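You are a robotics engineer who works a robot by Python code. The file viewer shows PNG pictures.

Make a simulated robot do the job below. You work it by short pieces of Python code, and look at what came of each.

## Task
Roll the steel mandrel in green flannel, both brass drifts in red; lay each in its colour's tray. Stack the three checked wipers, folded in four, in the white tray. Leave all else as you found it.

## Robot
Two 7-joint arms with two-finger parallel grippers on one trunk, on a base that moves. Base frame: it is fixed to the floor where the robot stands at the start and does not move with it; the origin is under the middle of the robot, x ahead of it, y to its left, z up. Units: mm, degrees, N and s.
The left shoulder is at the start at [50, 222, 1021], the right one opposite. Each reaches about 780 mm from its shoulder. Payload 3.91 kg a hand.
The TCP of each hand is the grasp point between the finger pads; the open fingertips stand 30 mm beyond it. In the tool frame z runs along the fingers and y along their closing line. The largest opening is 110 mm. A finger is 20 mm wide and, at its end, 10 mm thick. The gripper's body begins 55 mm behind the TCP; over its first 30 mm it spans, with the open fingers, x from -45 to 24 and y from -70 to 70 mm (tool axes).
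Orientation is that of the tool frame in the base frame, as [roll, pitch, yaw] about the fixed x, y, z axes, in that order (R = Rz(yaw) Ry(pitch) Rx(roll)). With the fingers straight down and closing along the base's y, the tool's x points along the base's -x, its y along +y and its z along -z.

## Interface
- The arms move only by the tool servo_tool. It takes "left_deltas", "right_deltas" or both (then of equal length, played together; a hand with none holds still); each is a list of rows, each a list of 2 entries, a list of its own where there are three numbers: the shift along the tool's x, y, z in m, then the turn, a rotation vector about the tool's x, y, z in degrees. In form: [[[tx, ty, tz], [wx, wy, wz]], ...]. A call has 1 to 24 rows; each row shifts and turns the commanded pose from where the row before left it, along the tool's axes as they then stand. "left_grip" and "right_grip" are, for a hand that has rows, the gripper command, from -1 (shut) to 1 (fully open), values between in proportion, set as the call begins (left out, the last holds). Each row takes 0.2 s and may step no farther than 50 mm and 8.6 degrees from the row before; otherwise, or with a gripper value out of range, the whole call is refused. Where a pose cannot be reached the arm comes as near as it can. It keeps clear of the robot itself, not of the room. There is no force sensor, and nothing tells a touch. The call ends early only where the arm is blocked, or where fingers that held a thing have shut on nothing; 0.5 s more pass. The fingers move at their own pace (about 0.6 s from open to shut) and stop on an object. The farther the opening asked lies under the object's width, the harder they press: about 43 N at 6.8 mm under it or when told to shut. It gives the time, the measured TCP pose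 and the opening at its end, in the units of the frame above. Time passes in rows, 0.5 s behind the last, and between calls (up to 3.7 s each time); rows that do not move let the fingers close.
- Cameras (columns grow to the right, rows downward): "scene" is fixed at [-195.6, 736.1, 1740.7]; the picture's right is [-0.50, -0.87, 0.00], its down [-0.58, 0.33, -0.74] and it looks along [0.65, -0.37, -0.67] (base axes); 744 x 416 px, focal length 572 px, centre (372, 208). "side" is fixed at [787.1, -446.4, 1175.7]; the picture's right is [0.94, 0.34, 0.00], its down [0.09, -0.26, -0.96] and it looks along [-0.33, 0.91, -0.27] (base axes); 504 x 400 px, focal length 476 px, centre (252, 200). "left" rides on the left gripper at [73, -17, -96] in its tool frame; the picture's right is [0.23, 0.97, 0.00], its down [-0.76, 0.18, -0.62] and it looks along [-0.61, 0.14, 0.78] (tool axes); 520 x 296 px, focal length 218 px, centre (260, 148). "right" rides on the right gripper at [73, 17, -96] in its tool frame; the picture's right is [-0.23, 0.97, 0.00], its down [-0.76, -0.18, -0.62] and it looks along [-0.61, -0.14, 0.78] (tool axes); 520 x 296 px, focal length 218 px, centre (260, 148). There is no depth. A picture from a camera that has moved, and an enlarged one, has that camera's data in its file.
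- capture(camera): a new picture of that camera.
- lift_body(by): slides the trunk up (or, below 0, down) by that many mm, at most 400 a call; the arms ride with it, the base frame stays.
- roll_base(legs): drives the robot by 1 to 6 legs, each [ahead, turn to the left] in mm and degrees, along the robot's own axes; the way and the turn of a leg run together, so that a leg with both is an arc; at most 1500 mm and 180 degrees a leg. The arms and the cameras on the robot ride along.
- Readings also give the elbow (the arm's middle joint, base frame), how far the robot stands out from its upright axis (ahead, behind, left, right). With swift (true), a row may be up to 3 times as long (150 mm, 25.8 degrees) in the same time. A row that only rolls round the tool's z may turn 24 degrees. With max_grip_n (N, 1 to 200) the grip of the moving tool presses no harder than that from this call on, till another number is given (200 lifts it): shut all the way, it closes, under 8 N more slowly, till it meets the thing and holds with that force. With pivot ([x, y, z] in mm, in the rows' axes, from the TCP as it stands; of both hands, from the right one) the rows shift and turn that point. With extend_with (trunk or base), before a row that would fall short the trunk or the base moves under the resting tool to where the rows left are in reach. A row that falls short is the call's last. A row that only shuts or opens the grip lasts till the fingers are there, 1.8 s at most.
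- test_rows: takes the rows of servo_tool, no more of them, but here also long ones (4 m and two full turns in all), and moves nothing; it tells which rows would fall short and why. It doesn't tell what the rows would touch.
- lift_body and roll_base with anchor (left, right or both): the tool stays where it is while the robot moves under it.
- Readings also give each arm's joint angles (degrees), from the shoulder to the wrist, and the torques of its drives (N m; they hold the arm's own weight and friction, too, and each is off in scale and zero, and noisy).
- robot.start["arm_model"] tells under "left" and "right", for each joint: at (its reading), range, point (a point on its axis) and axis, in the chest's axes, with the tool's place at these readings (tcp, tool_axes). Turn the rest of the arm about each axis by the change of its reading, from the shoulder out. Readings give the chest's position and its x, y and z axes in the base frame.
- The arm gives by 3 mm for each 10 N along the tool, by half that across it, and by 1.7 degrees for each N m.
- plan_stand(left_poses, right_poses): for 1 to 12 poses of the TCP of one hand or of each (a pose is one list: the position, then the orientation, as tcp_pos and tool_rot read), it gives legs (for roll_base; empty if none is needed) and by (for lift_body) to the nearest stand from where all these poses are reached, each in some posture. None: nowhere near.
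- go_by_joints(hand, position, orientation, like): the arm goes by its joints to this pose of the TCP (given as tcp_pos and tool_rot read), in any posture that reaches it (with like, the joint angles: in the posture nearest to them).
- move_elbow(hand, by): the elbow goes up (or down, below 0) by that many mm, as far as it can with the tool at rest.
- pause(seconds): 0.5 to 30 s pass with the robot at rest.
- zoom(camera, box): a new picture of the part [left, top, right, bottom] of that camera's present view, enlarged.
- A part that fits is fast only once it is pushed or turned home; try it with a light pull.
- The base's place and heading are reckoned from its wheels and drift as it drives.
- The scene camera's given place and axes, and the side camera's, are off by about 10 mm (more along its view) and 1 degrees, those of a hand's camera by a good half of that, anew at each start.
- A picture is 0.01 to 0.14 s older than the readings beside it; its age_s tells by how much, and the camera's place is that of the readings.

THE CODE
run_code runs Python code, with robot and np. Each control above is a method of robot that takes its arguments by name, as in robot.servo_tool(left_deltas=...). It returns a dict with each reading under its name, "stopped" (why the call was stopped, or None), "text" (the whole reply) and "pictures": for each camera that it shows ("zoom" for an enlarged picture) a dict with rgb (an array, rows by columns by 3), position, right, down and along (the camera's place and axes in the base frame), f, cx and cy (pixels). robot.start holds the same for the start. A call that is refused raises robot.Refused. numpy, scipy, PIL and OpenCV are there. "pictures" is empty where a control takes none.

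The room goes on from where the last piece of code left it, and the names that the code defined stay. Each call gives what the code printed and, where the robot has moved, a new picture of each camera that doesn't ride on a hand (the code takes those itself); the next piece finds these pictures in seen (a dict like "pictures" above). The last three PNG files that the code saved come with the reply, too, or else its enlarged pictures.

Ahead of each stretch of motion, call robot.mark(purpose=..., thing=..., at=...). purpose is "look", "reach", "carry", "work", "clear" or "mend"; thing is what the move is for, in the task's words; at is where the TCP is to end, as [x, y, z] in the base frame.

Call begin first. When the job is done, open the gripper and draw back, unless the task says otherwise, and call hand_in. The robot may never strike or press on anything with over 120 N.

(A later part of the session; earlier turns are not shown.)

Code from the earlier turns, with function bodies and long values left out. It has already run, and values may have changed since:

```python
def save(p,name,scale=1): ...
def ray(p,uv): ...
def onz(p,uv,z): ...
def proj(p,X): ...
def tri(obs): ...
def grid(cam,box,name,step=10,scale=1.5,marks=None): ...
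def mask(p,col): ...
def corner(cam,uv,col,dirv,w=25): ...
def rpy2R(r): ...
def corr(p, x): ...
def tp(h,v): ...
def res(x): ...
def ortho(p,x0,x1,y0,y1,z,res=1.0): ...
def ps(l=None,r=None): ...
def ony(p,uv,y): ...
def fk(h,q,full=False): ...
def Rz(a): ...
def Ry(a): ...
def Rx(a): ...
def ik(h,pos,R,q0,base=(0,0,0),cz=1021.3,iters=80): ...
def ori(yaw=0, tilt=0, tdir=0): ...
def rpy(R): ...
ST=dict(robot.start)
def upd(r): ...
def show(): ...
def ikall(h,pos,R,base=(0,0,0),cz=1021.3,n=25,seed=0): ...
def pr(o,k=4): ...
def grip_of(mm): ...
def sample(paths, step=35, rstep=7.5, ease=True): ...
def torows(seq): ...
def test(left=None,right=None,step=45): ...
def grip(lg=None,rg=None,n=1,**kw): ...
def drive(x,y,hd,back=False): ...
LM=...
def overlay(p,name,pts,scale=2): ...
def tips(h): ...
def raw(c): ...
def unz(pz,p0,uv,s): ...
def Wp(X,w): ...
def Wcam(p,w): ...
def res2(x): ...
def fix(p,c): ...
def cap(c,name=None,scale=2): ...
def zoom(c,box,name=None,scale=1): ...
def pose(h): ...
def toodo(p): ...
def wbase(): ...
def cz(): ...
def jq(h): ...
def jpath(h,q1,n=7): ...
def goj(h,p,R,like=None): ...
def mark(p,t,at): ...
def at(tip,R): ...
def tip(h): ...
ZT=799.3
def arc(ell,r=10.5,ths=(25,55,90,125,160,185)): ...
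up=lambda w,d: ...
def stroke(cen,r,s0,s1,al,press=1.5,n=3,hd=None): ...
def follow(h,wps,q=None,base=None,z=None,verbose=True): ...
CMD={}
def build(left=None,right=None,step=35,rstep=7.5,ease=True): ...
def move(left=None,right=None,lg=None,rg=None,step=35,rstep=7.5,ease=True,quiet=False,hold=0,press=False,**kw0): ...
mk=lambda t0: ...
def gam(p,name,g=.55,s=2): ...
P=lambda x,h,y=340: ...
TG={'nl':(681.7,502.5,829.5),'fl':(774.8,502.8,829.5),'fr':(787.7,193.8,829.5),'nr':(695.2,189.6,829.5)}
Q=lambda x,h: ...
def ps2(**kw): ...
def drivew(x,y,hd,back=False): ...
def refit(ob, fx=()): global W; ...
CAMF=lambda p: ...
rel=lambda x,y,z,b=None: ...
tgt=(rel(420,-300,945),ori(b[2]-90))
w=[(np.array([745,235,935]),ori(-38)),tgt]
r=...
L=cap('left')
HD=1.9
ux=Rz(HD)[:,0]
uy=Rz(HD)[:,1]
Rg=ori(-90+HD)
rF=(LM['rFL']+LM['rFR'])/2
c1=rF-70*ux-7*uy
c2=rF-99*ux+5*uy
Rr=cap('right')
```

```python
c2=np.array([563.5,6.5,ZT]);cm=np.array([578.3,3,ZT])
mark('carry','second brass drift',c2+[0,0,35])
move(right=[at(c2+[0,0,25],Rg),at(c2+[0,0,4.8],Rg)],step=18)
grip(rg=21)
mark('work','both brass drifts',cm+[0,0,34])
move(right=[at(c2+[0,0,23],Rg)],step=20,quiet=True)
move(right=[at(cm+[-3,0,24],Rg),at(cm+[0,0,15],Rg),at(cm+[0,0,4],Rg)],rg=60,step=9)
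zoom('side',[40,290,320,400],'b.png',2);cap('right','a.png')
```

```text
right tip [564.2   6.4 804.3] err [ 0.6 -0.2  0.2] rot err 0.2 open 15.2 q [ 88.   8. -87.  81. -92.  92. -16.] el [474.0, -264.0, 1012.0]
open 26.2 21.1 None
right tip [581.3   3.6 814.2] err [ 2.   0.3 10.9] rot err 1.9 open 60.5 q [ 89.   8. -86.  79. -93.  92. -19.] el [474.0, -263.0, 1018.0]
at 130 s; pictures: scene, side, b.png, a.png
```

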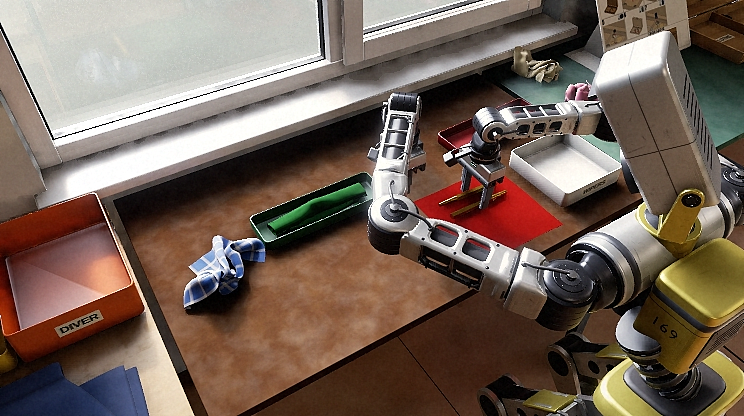

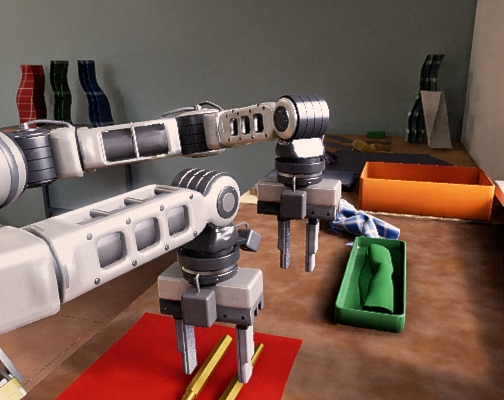

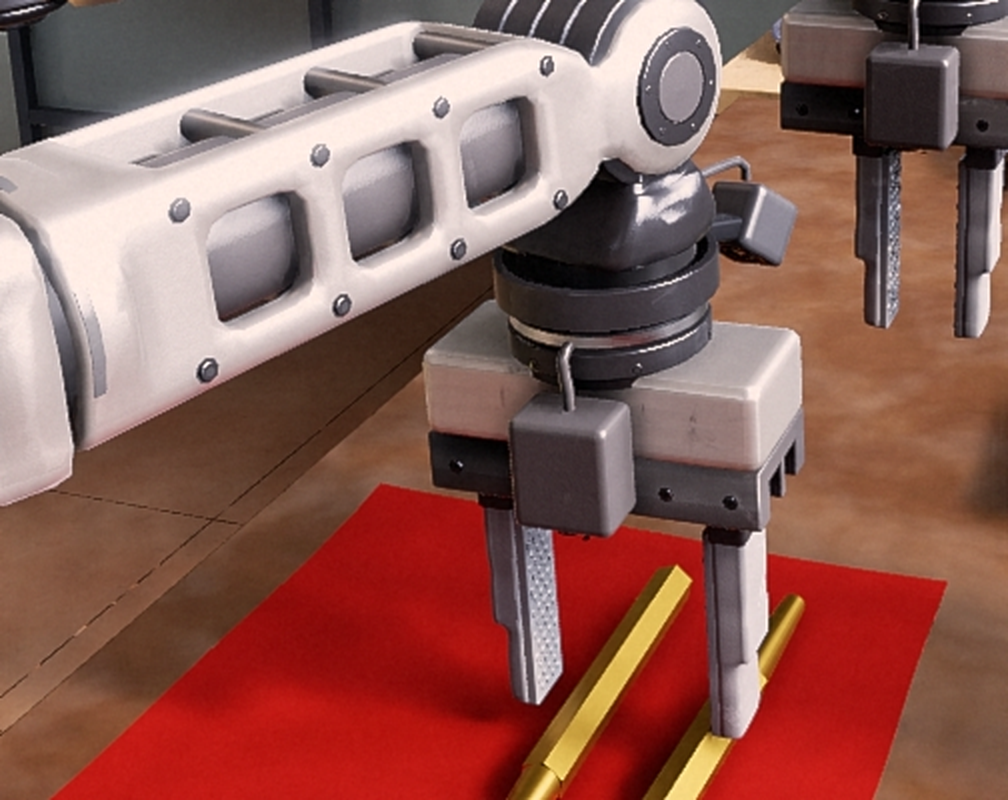

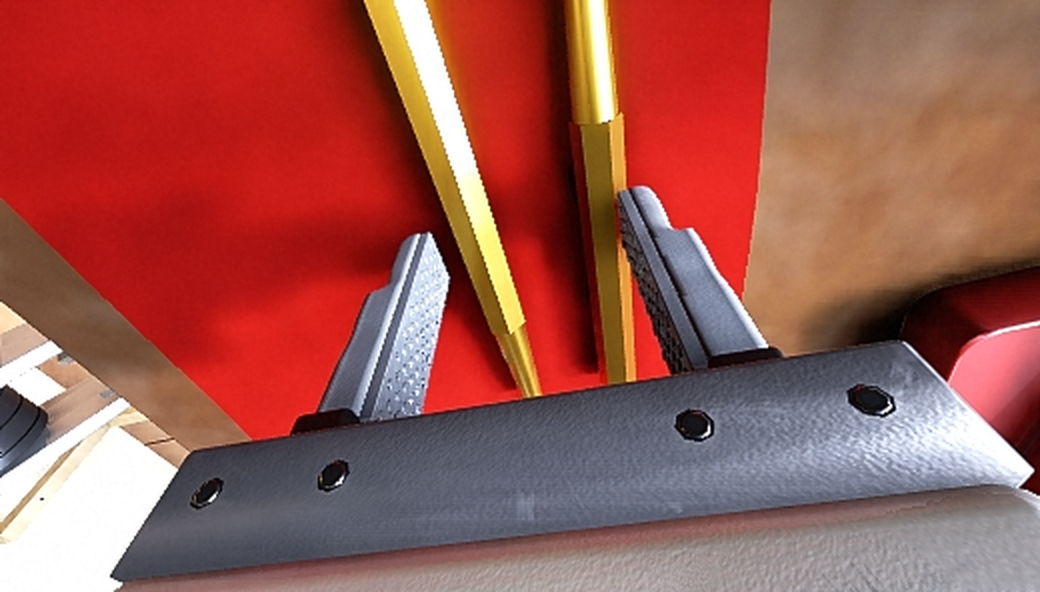

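```python
CMD['right']=at(cm+[0,0,4],Rg)
mark('mend','both brass drifts',(581,3,834))
move(right=[at(cm+[0,0,23],Rg)],step=10)
Rr=cap('right');ortho(Rr,500,680,-120,80,ZT+8.5,.3).save('a.png');zoom('side',[40,290,320,400],'b.png',2)
```

```text
right tip [577.8   2.6 822.4] err [-0.6 -0.5  0.1] rot err 0.1 open 60.1 q [ 90.   7. -86.  78. -91.  94. -19.] el [474.0, -262.0, 1022.0]
at 131 s; pictures: scene, side, a.png, b.png
```

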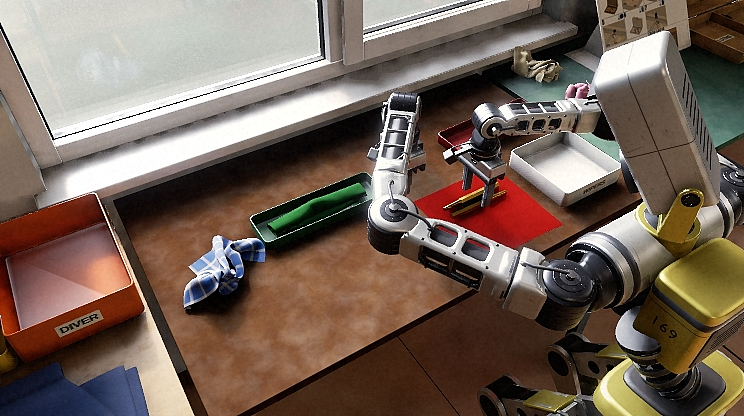

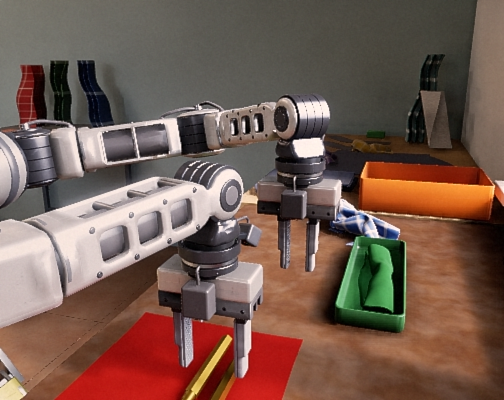

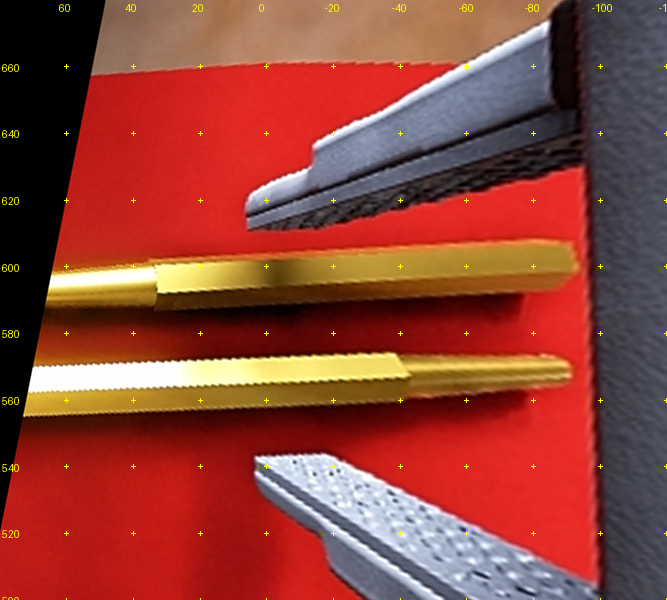

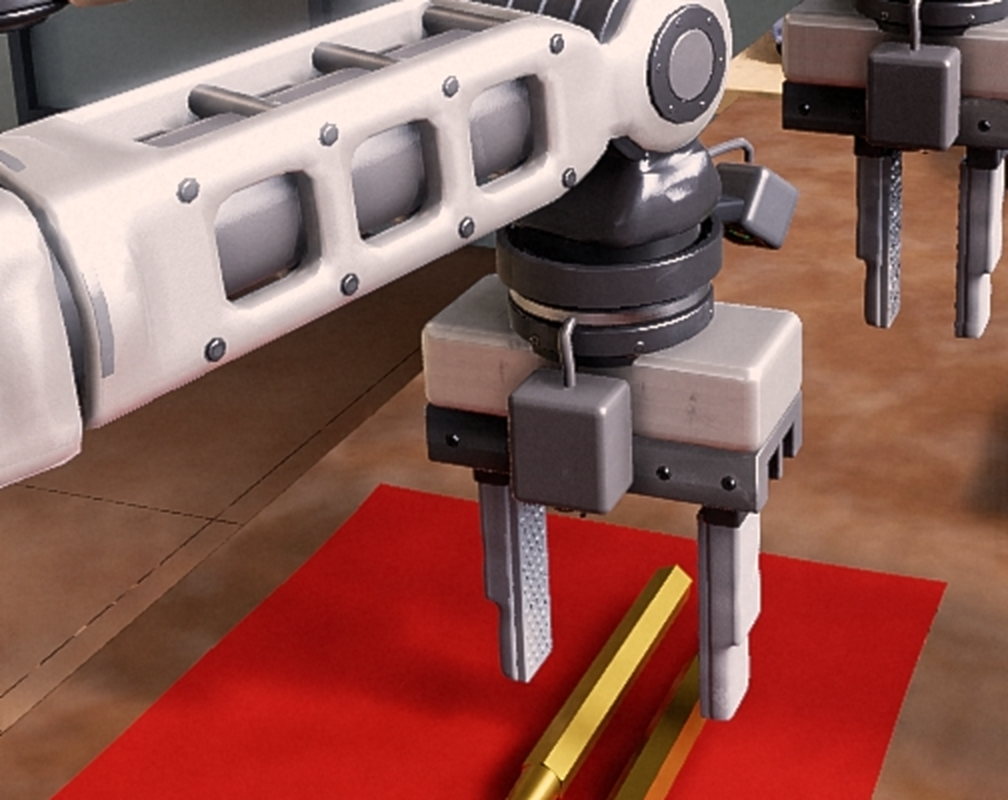

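```python
cm=np.array([580,3,ZT])
mark('work','both brass drifts',cm+[0,0,34])
move(right=[at(cm+[0,0,18],Rg),at(cm+[0,0,4],Rg)],rg=70,step=7)
grip(rg=31.5,max_grip_n=5)
Rr=cap('right');ortho(Rr,500,680,-120,80,ZT+8.5,.3).save('a.png');zoom('side',[40,290,320,400],'b.png',2)
```

```text
right tip [580.5   3.3 802.7] err [ 0.6  0.5 -0.6] rot err 0.4 open 70.2 q [ 88.   7. -87.  77. -92.  93. -20.] el [474.0, -259.0, 1012.0]
open 26.2 33.0 None
at 135 s; pictures: scene, side, a.png, b.png
```

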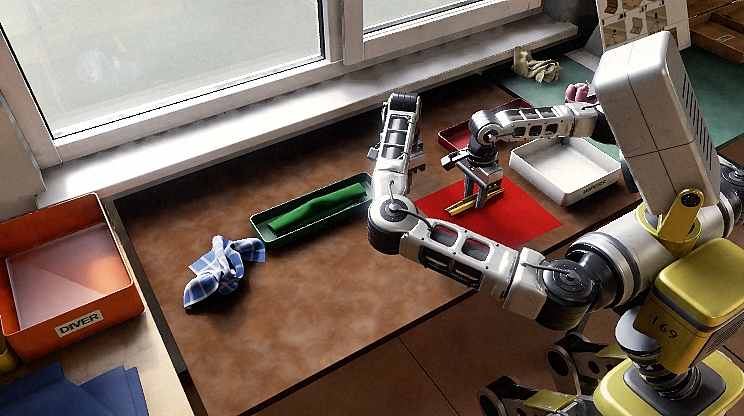

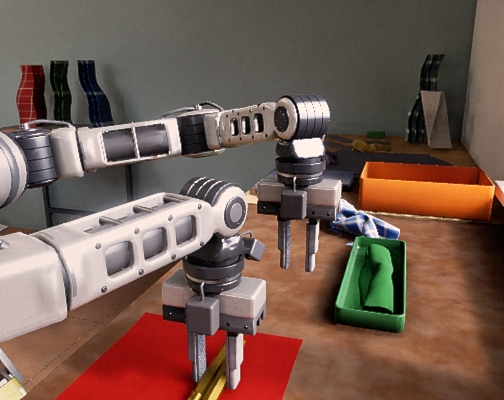

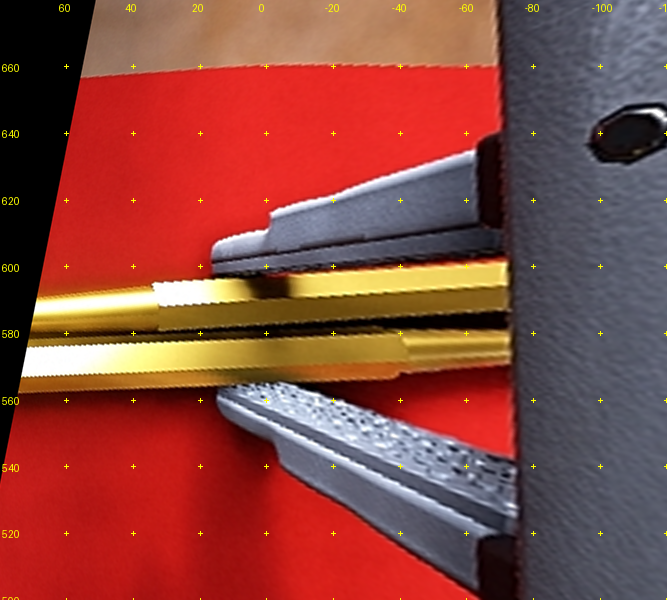

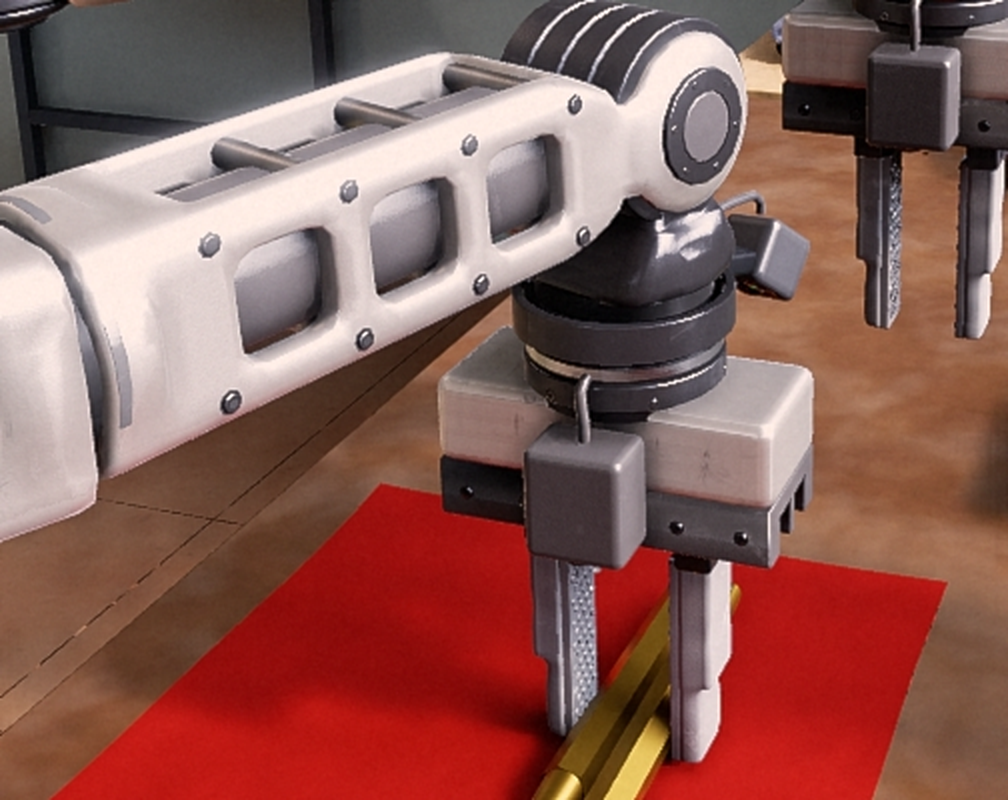

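```python
grip(rg=42,max_grip_n=200)
Rp=ori(-90+HD,-2,HD)
pL=rF+105*uy-11*ux;pR=rF-105*uy-11.5*ux
mark('reach','red flannel',pR+[0,0,30])
move(right=[at(cm+[0,0,32],Rg)],step=25,quiet=True,ease=False)
move(left=[at(pL+[-8,55,65],Rg),at(pL+[0,5,30],Rp),at(pL+[0,0,16],Rp)],right=[at(cm+[30,-50,45],Rg),at(pR+[-3,5,30],Rp),at(pR+[0,0,16],Rp)],lg=30,rg=30,step=28)
L=cap('left');Rr=cap('right');overlay(L,'a.png',{**LM,**tips('left')});overlay(Rr,'b.png',LM)
zoom('side',[100,280,330,400],'c.png',2)
```

```text
open 26.2 42.0 None
left tip [647.7 108.7 814.5] err [-0.1  0.3 -0.8] rot err 0.1 open 30.1 q [ 90.  23. -87.  70.  91. -94. -44.] el [438.0, 300.0, 1022.0]
right tip [ 654.9 -101.3  815. ] err [ 0.6  0.1 -0.3] rot err 0.2 open 30.1 q [ 89.  17. -86.  66. -91.  94. -40.] el [469.0, -310.0, 1019.0]
at 138 s; pictures: scene, side, a.png, b.png, c.png
```

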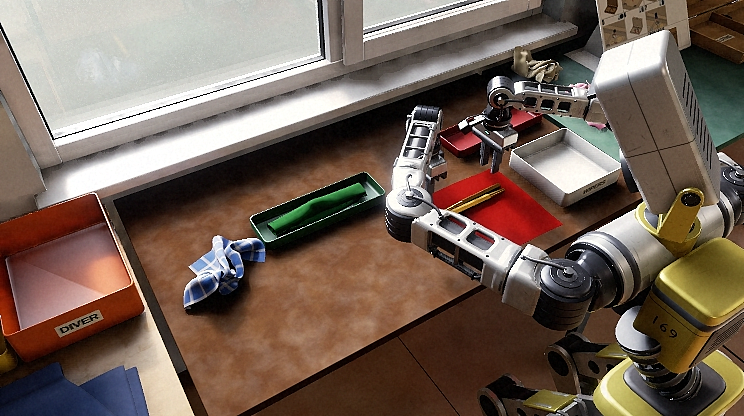

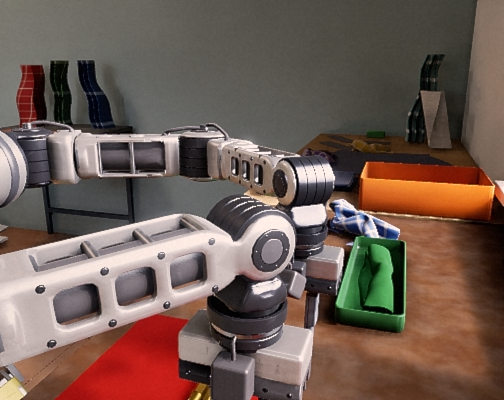

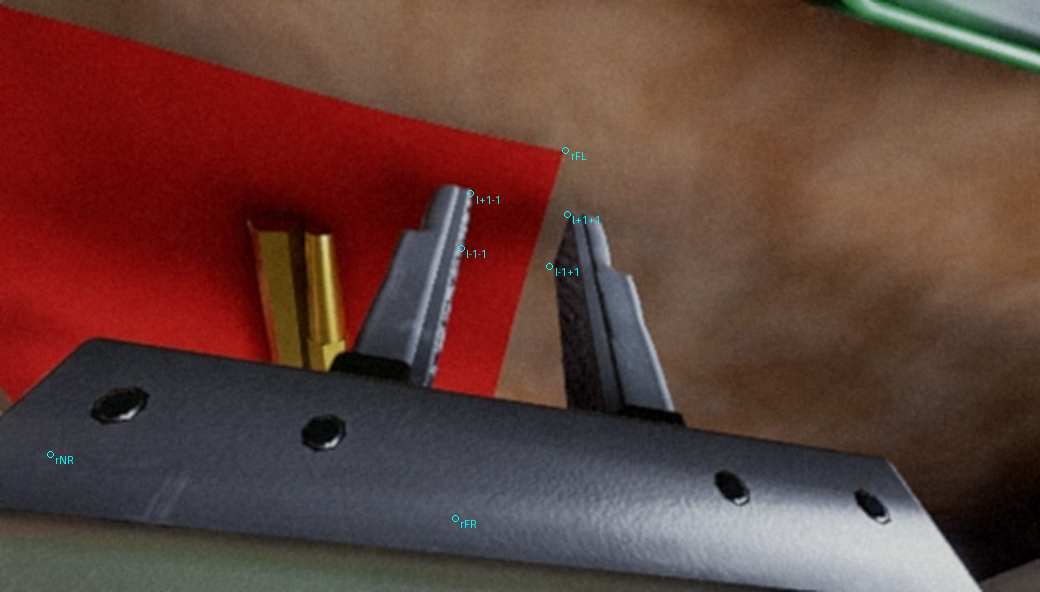

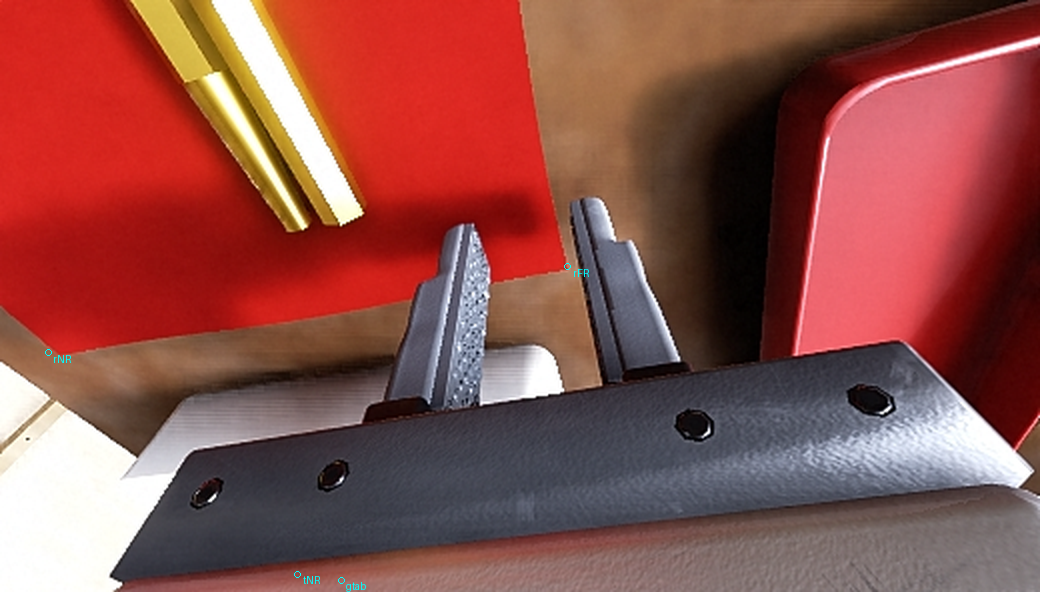

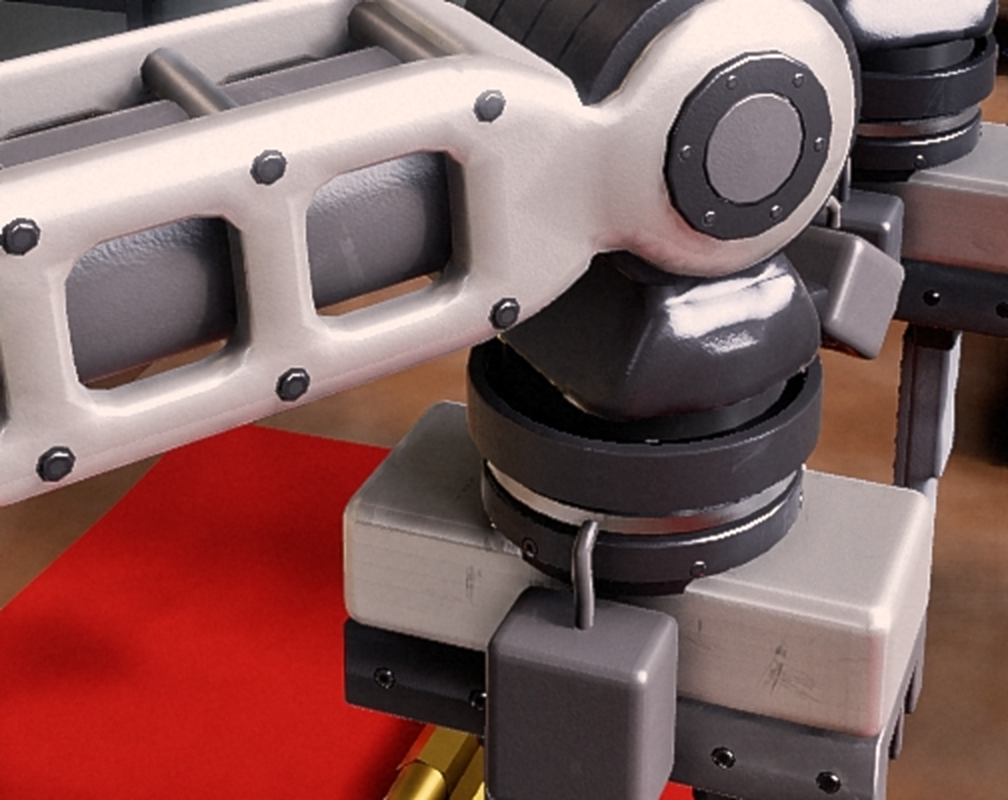

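```python
move(left=[at(pL+[0,0,-1],Rp)],right=[at(pR+[0,0,-1],Rp)],step=8,press=True)
mark('work','red flannel',(545,-100,840))
grip(lg=0,rg=0,max_grip_n=15)
L=cap('left','a.png');Rr=cap('right','b.png');ortho(Rr,520,690,-150,0,ZT+8.5,.25).save('c.png')
```

```text
left tip [647.9 108.3 800.7] err [ 0.  -0.1  2.4] rot err 0.1 open 30.1 q [ 89.  23. -88.  70.  90. -92. -44.] el [438.0, 300.0, 1015.0]
right tip [ 654.1 -100.9  800.5] err [-0.2  0.7  2.2] rot err 0.2 open 29.9 q [ 88.  16. -87.  66. -92.  93. -40.] el [469.0, -309.0, 1012.0]
open 5.5 2.2 None
at 141 s; pictures: scene, side, a.png, b.png, c.png
```

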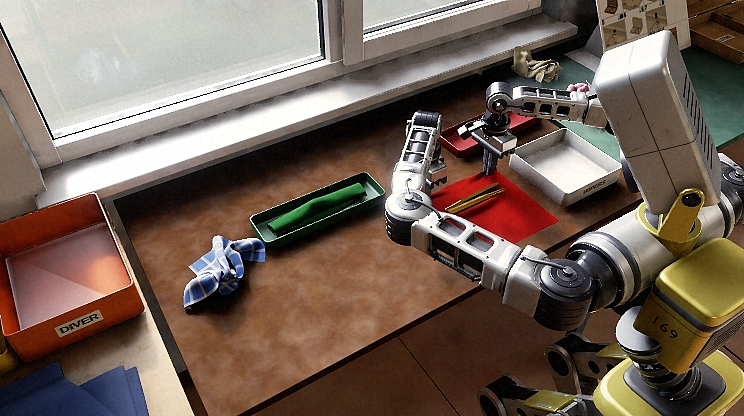

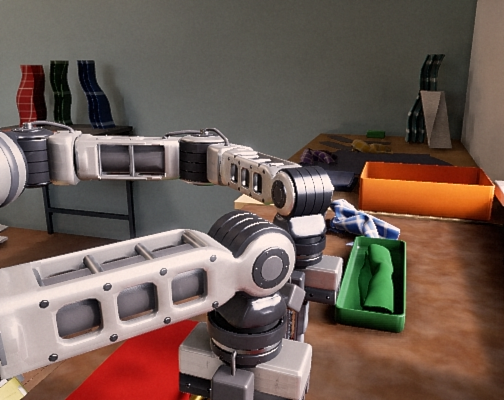

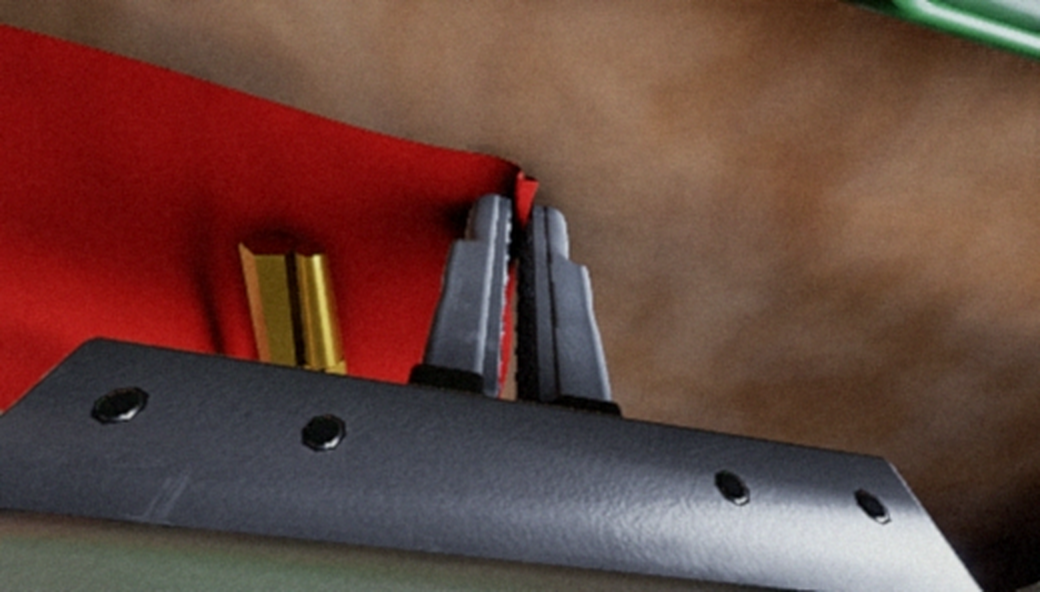

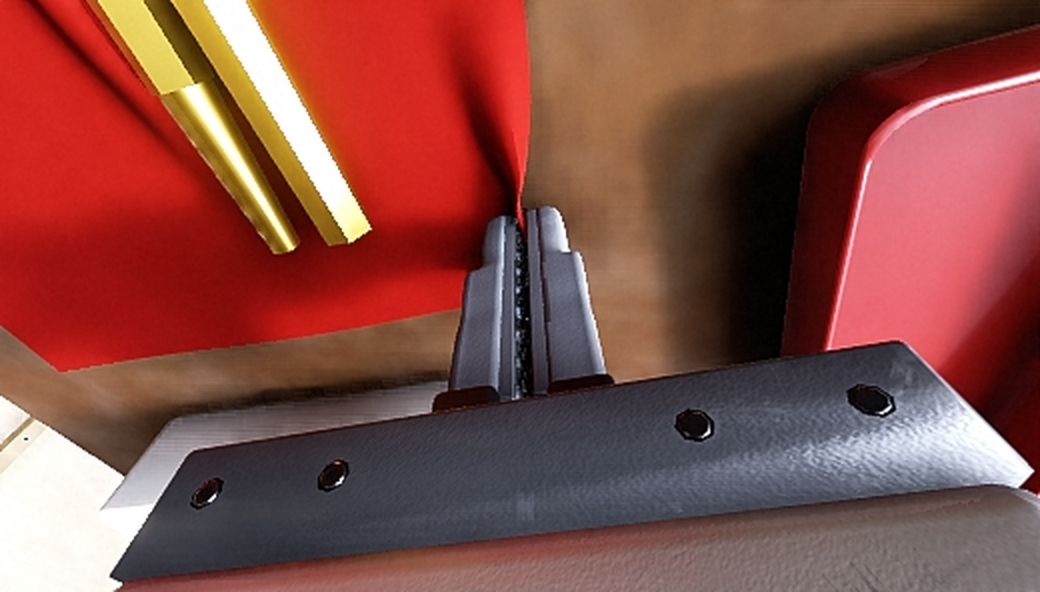

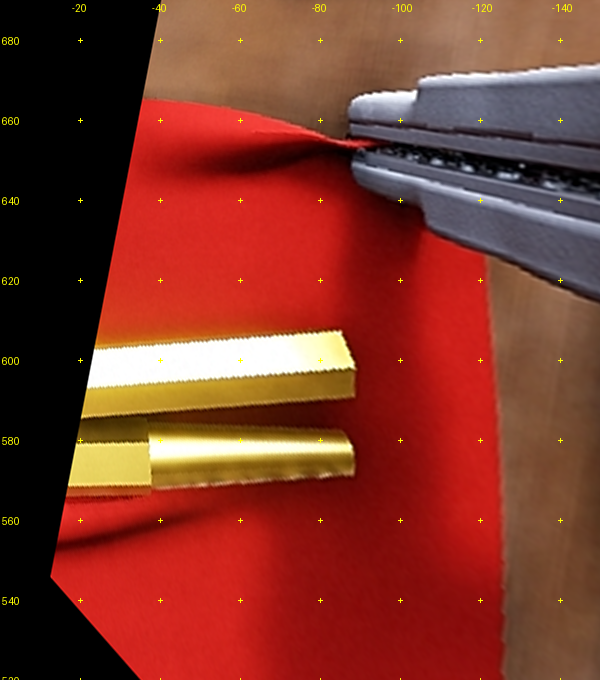

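```python
grip(lg=0,rg=0,max_grip_n=35)
m=np.array([592,3.5,ZT]);tl,tr=tip('left'),tip('right');ell=((tl+tr)/2-m)@ux;print(ell)
A=arc(ell-1,r=9,ths=(25,55,90,125,155,178));print(np.array(A))
tl_=[0,5,13,25,38,45]
mk=lambda t0:[at(m+a*ux+((t0-m)@uy)*uy+[0,0,max(b,0)+1],ori(-90+HD,t,HD)) for (a,b),t in zip(A,tl_)]
move(mk(tl),mk(tr),step=18,rstep=6.5)
L=cap('left','a.png');Rr=cap('right','b.png');gam(zoom('scene',[400,150,570,280]),'c.png',.7,2)
```

```text
open 2.0 1.8 None
58.451566950538925
[[ 52.3  23.5]
 [ 35.4  43.8]
 [  9.   52.3]
 [-14.3  45.1]
 [-26.2  31.1]
 [-29.2  19. ]]
left tip [559.5 103.7 819.5] err [ 0.1 -0.5  0.3] rot err 0.2 open 2.0 q [ 88.  44. -99. 134.  36. -86.   6.] el [383.0, 389.0, 1011.0]
right tip [ 565.8 -103.5  819.9] err [-0.4  0.3  0.7] rot err 0.4 open 1.8 q [  89.   33. -100.  130. -141.   91.   10.] el [442.0, -389.0, 1015.0]
at 145 s; pictures: scene, side, a.png, b.png, c.png
```

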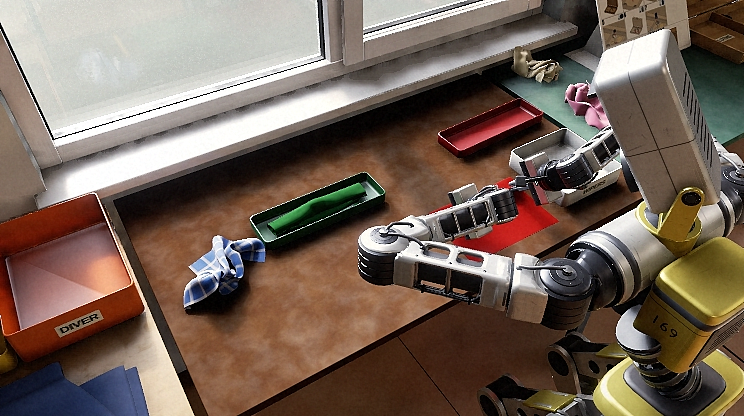

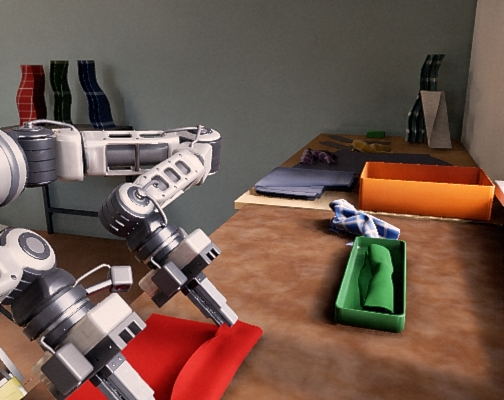

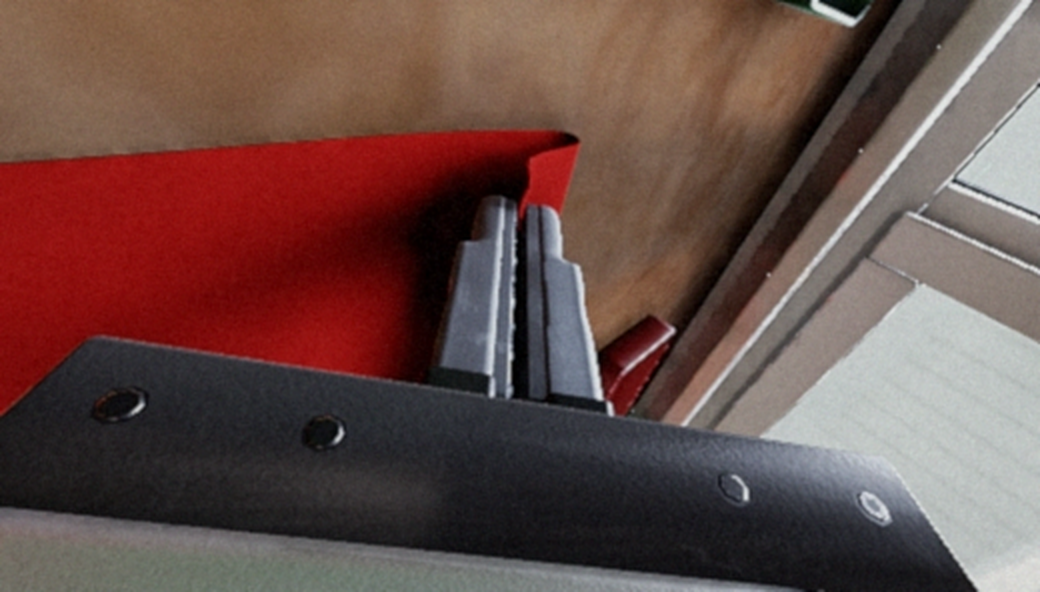

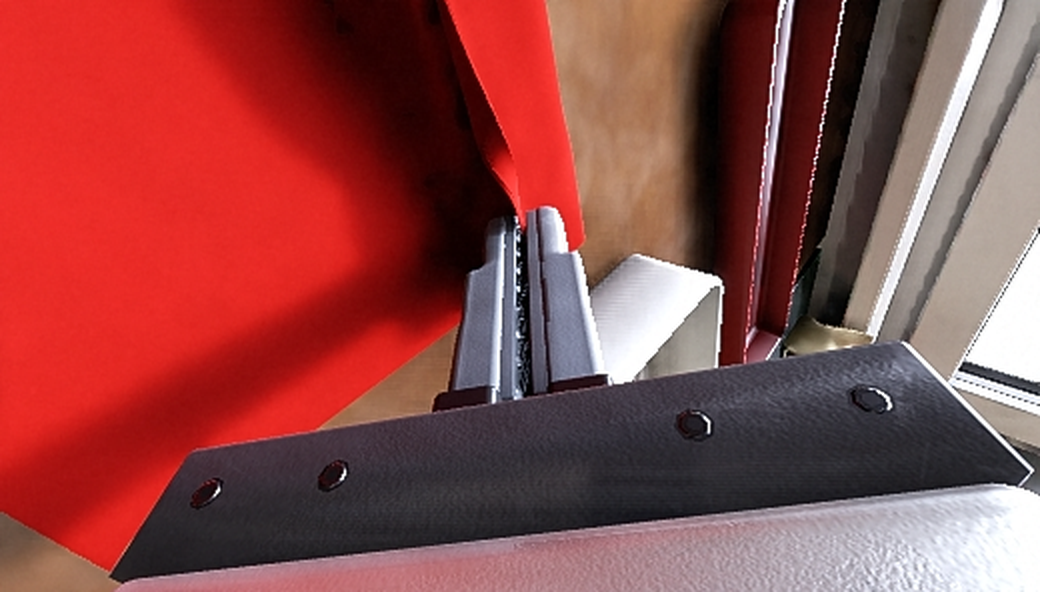

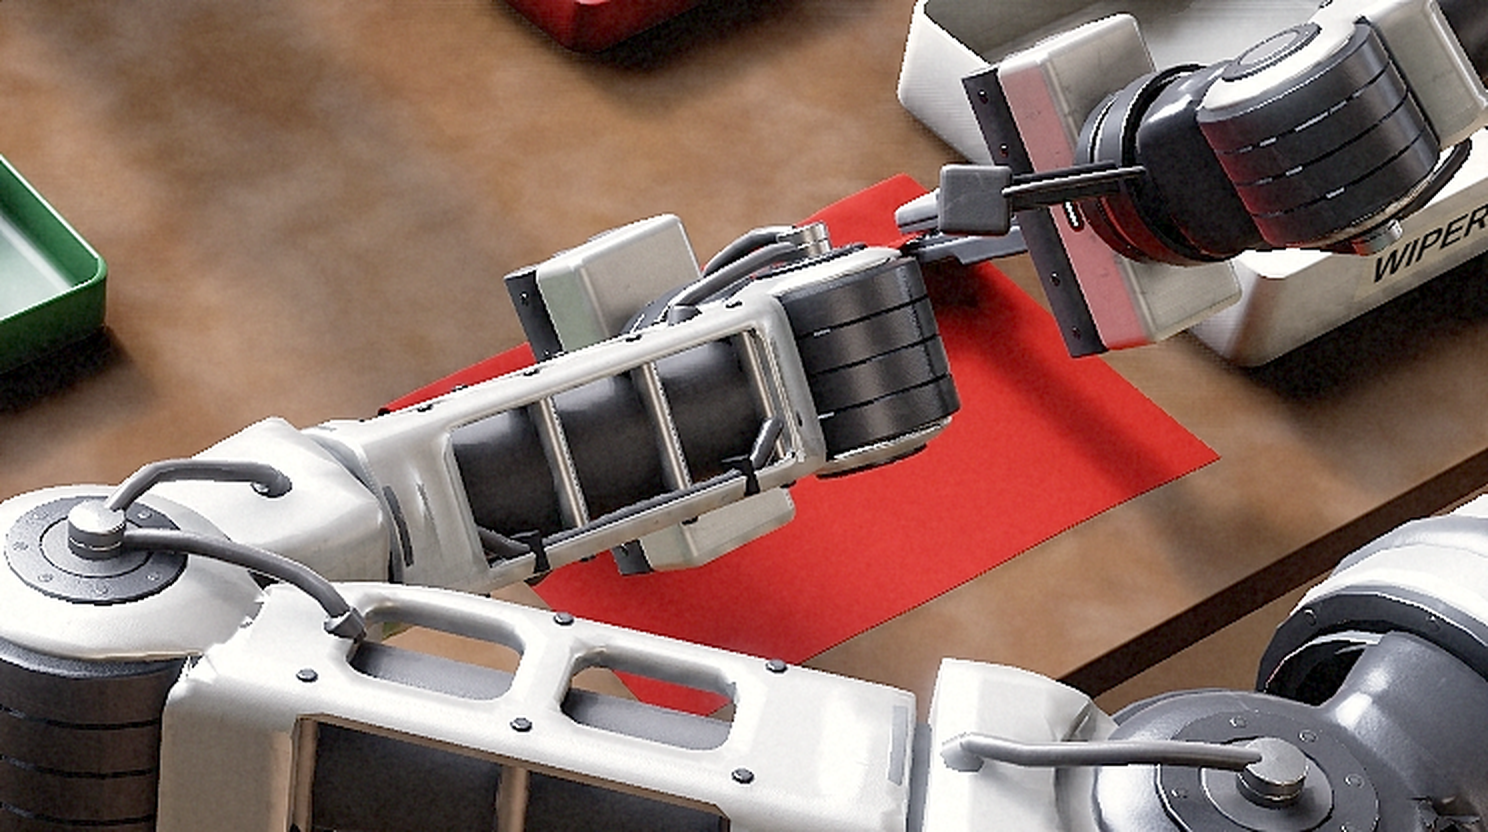

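```python
R45=pose('left')[1];tl,tr=tip('left'),tip('right');print(tl,tr,ST['left_opening'],ST['right_opening'],ST['time_s'])
mark('clear','red flannel',tr-60*ux+[0,0,65])
R30=ori(-90+HD,33,HD)
mkr=lambda t:[at(t-10*ux+[0,0,2],R45),at(t-28*ux+[0,0,8],R45),at(t-60*ux+[0,0,38],R30)]
move(left=mkr(tl),right=mkr(tr),lg=16,rg=16,step=13,max_grip_n=200)
L=cap('left','a.png');Rr=cap('right','b.png');gam(zoom('side',[130,290,320,400]),'c.png',.7,2)
```

```text
[559.5 103.7 819.5] [ 565.8 -103.5  819.9] 2.0 1.8 144.9
left tip [499.6 101.7 858.3] err [-0.1  0.   0.7] rot err 0.4 open 15.8 q [ 94.  44. -88. 140.  62. -94.   4.] el [381.0, 391.0, 1038.0]
right tip [ 505.4 -105.5  857.8] err [-0.5 -0.2 -0.1] rot err 0.4 open 15.8 q [  93.   33.  -88.  136. -118.   98.   11.] el [441.0, -390.0, 1037.0]
at 147 s; pictures: scene, side, a.png, b.png, c.png
```

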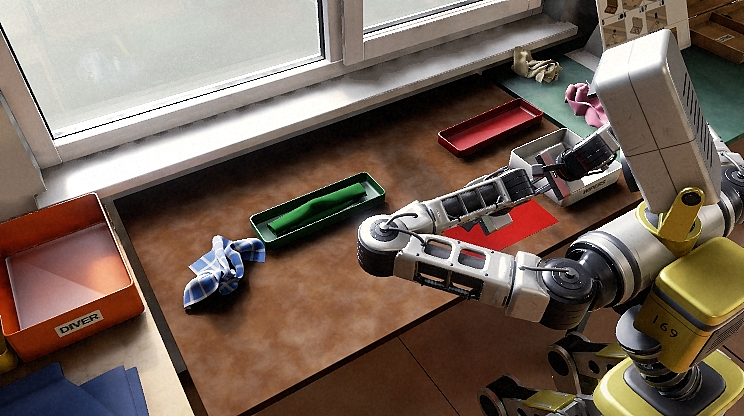

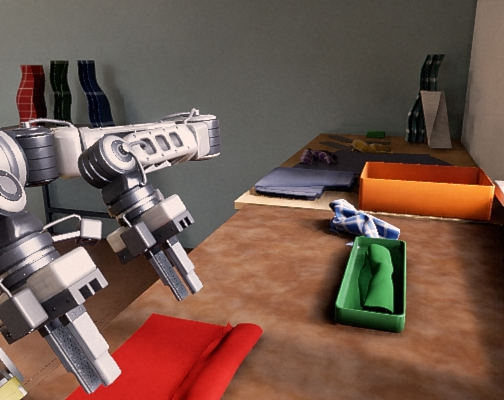

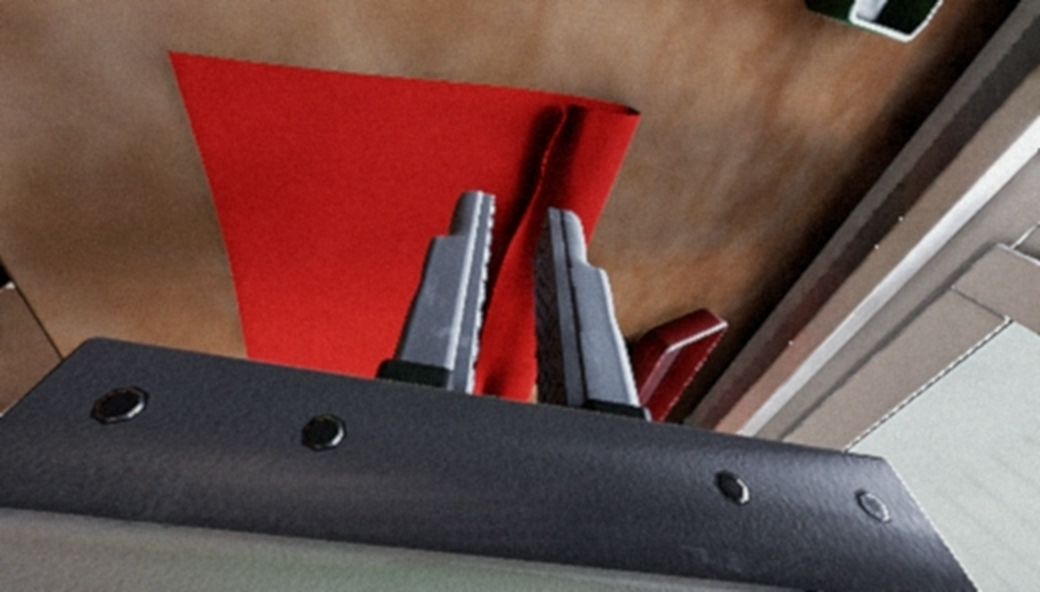

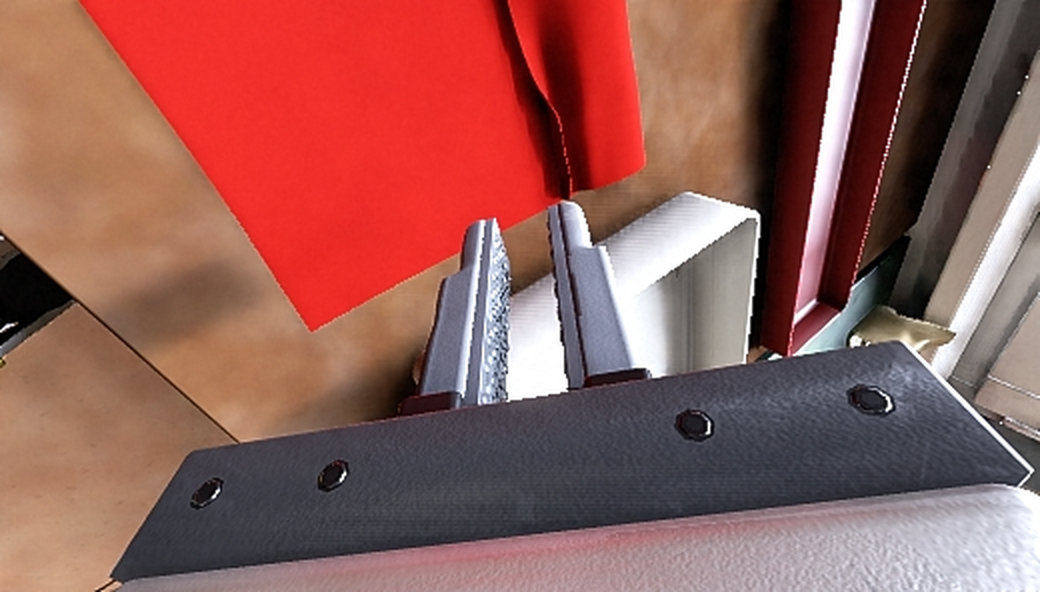

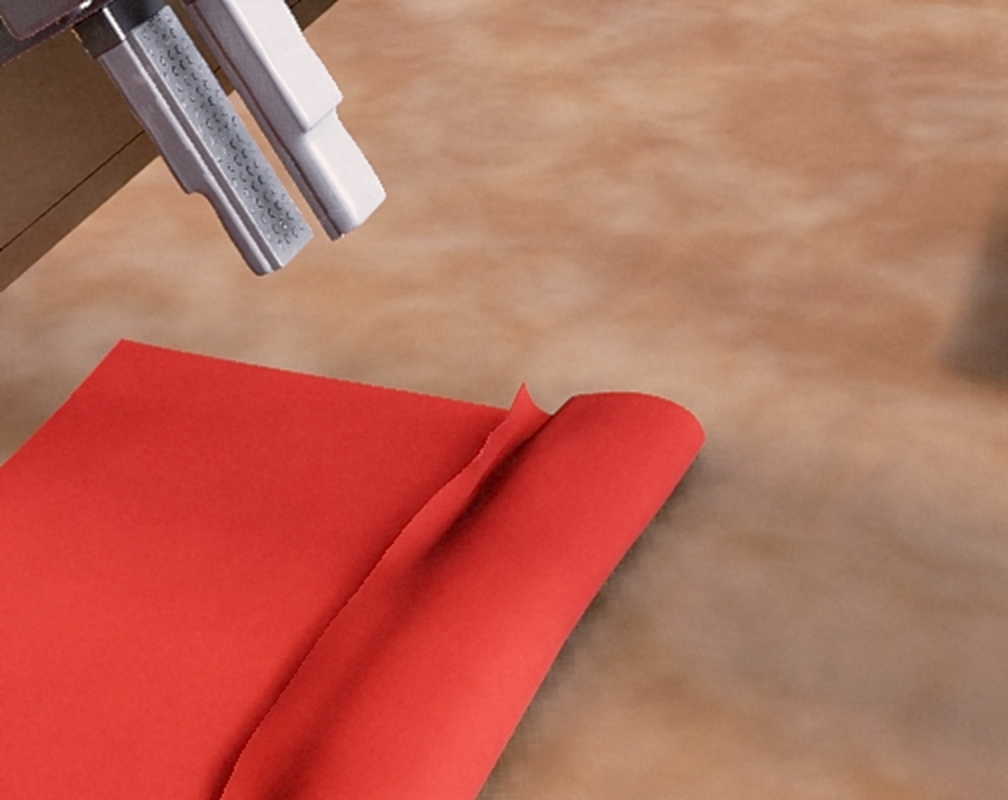

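```python
nL=onz(L,corner('left',(85,26),'r',(-1,-1),w=12),ZT+1);nR=onz(Rr,corner('right',(156,165),'r',(0,1),w=12),ZT+1)
p=zoom('side',[130,290,320,400])
print(nL,nR,onz(p,(122/2,340/2),ZT+1))
print('rear',[onz(p,(u/2,v/2),ZT+9) for u,v in [(705,438),(575,630),(490,780)]],[onz(Rr,uv,ZT+9) for uv in [(322,80),(314,2)]])
print('flap edge',[onz(p,(u/2,v/2),ZT+7) for u,v in [(385,560),(235,775)]],[onz(Rr,uv,ZT+7) for uv in [(283,92),(255,10)]])
ortho(Rr,400,680,-150,30,ZT+7,.35).save('a.png');gam(zoom('left',[250,30,340,90]),'b.png',.5,2)
```

```text
[420.  127.8 800.3] [ 428.1 -133.9  800.3] [419.  126.7 800.3]
rear [array([601.8, 120.7, 808.3]), array([599.4,  31. , 808.3]), array([601.3, -24.3, 808.3])] [array([ 609.3, -127.9,  808.3]), array([603.5, -56.7, 808.3])]
flap edge [array([543.6,  44.3, 806.3]), array([547.3, -39. , 806.3])] [array([ 559.5, -121.4,  806.3]), array([545.7, -49.6, 806.3])]
at 147 s; pictures: a.png, b.png
```

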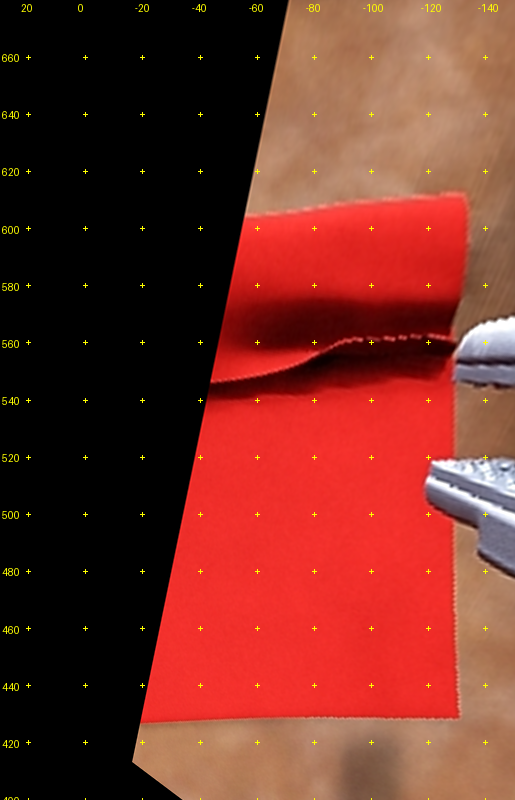

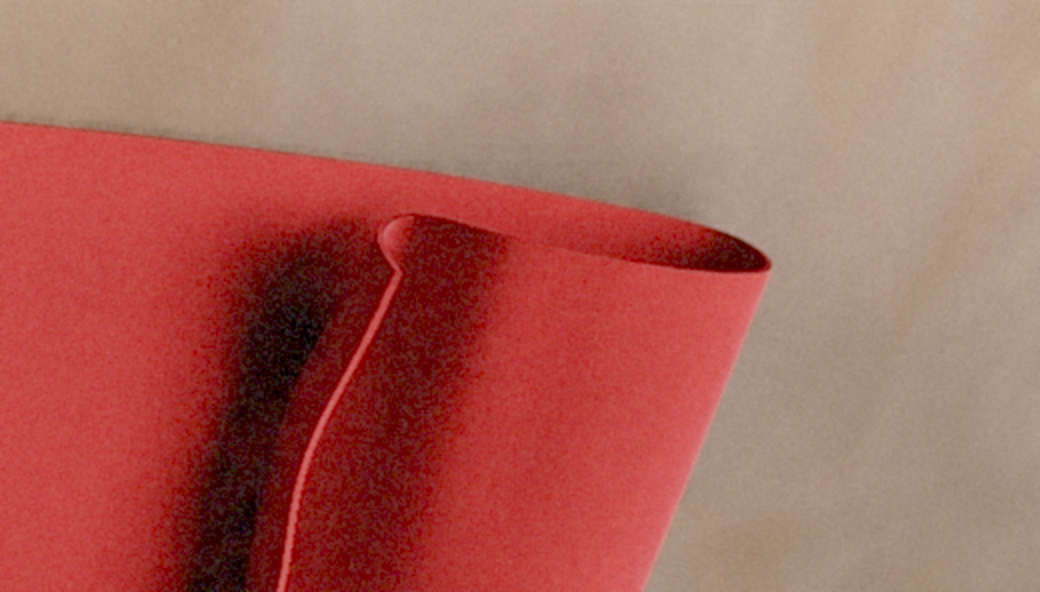

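```python
rN=(nL+nR)/2;rN[2]=ZT
Rp=ori(-90+HD,2,HD)
pL=rN+105*uy+11.5*ux;pR=rN-105*uy+11*ux
mark('reach','red flannel',pR+[11,0,30])
mkp=lambda p:[at(p+22*ux+[0,0,48],ori(-90+HD,14,HD)),at(p+[0,0,20],Rp),at(p+[0,0,7],Rp),at(p+[0,0,-1],Rp)]
move(left=mkp(pL),right=mkp(pR),lg=30,rg=30,step=18,press=True)
mark('work','red flannel',(640,-100,852))
move(left=[at(pL+11*ux+[0,0,-1],Rp)],right=[at(pR+11*ux+[0,0,-1],Rp)],step=8,press=True)
grip(lg=0,rg=0,max_grip_n=35)
L=cap('left','a.png');Rr=cap('right','b.png');gam(zoom('side',[130,290,320,400]),'c.png',.7,2)
```

```text
left tip [431.6 102.3 800.7] err [-0.5 -0.   2.4] rot err 0.2 open 29.7 q [ 88.  44. -88. 131.  87. -92.  -3.] el [381.0, 391.0, 1014.0]
right tip [ 438.6 -108.2  800.5] err [ 0.  -0.3  2.2] rot err 0.4 open 29.7 q [ 85.  33. -86. 127. -94.  94.   3.] el [440.0, -391.0, 1002.0]
left tip [441.3 102.4 800.6] err [-1.6 -0.3  2.3] rot err 0.3 open 29.9 q [ 88.  44. -88. 129.  88. -91.  -5.] el [383.0, 389.0, 1013.0]
right tip [ 447.8 -107.6  800.5] err [-1.6 -0.2  2.2] rot err 0.5 open 29.9 q [ 85.  33. -86. 125. -94.  94.   1.] el [440.0, -391.0, 1002.0]
open 2.0 2.0 None
at 151 s; pictures: scene, side, a.png, b.png, c.png
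```

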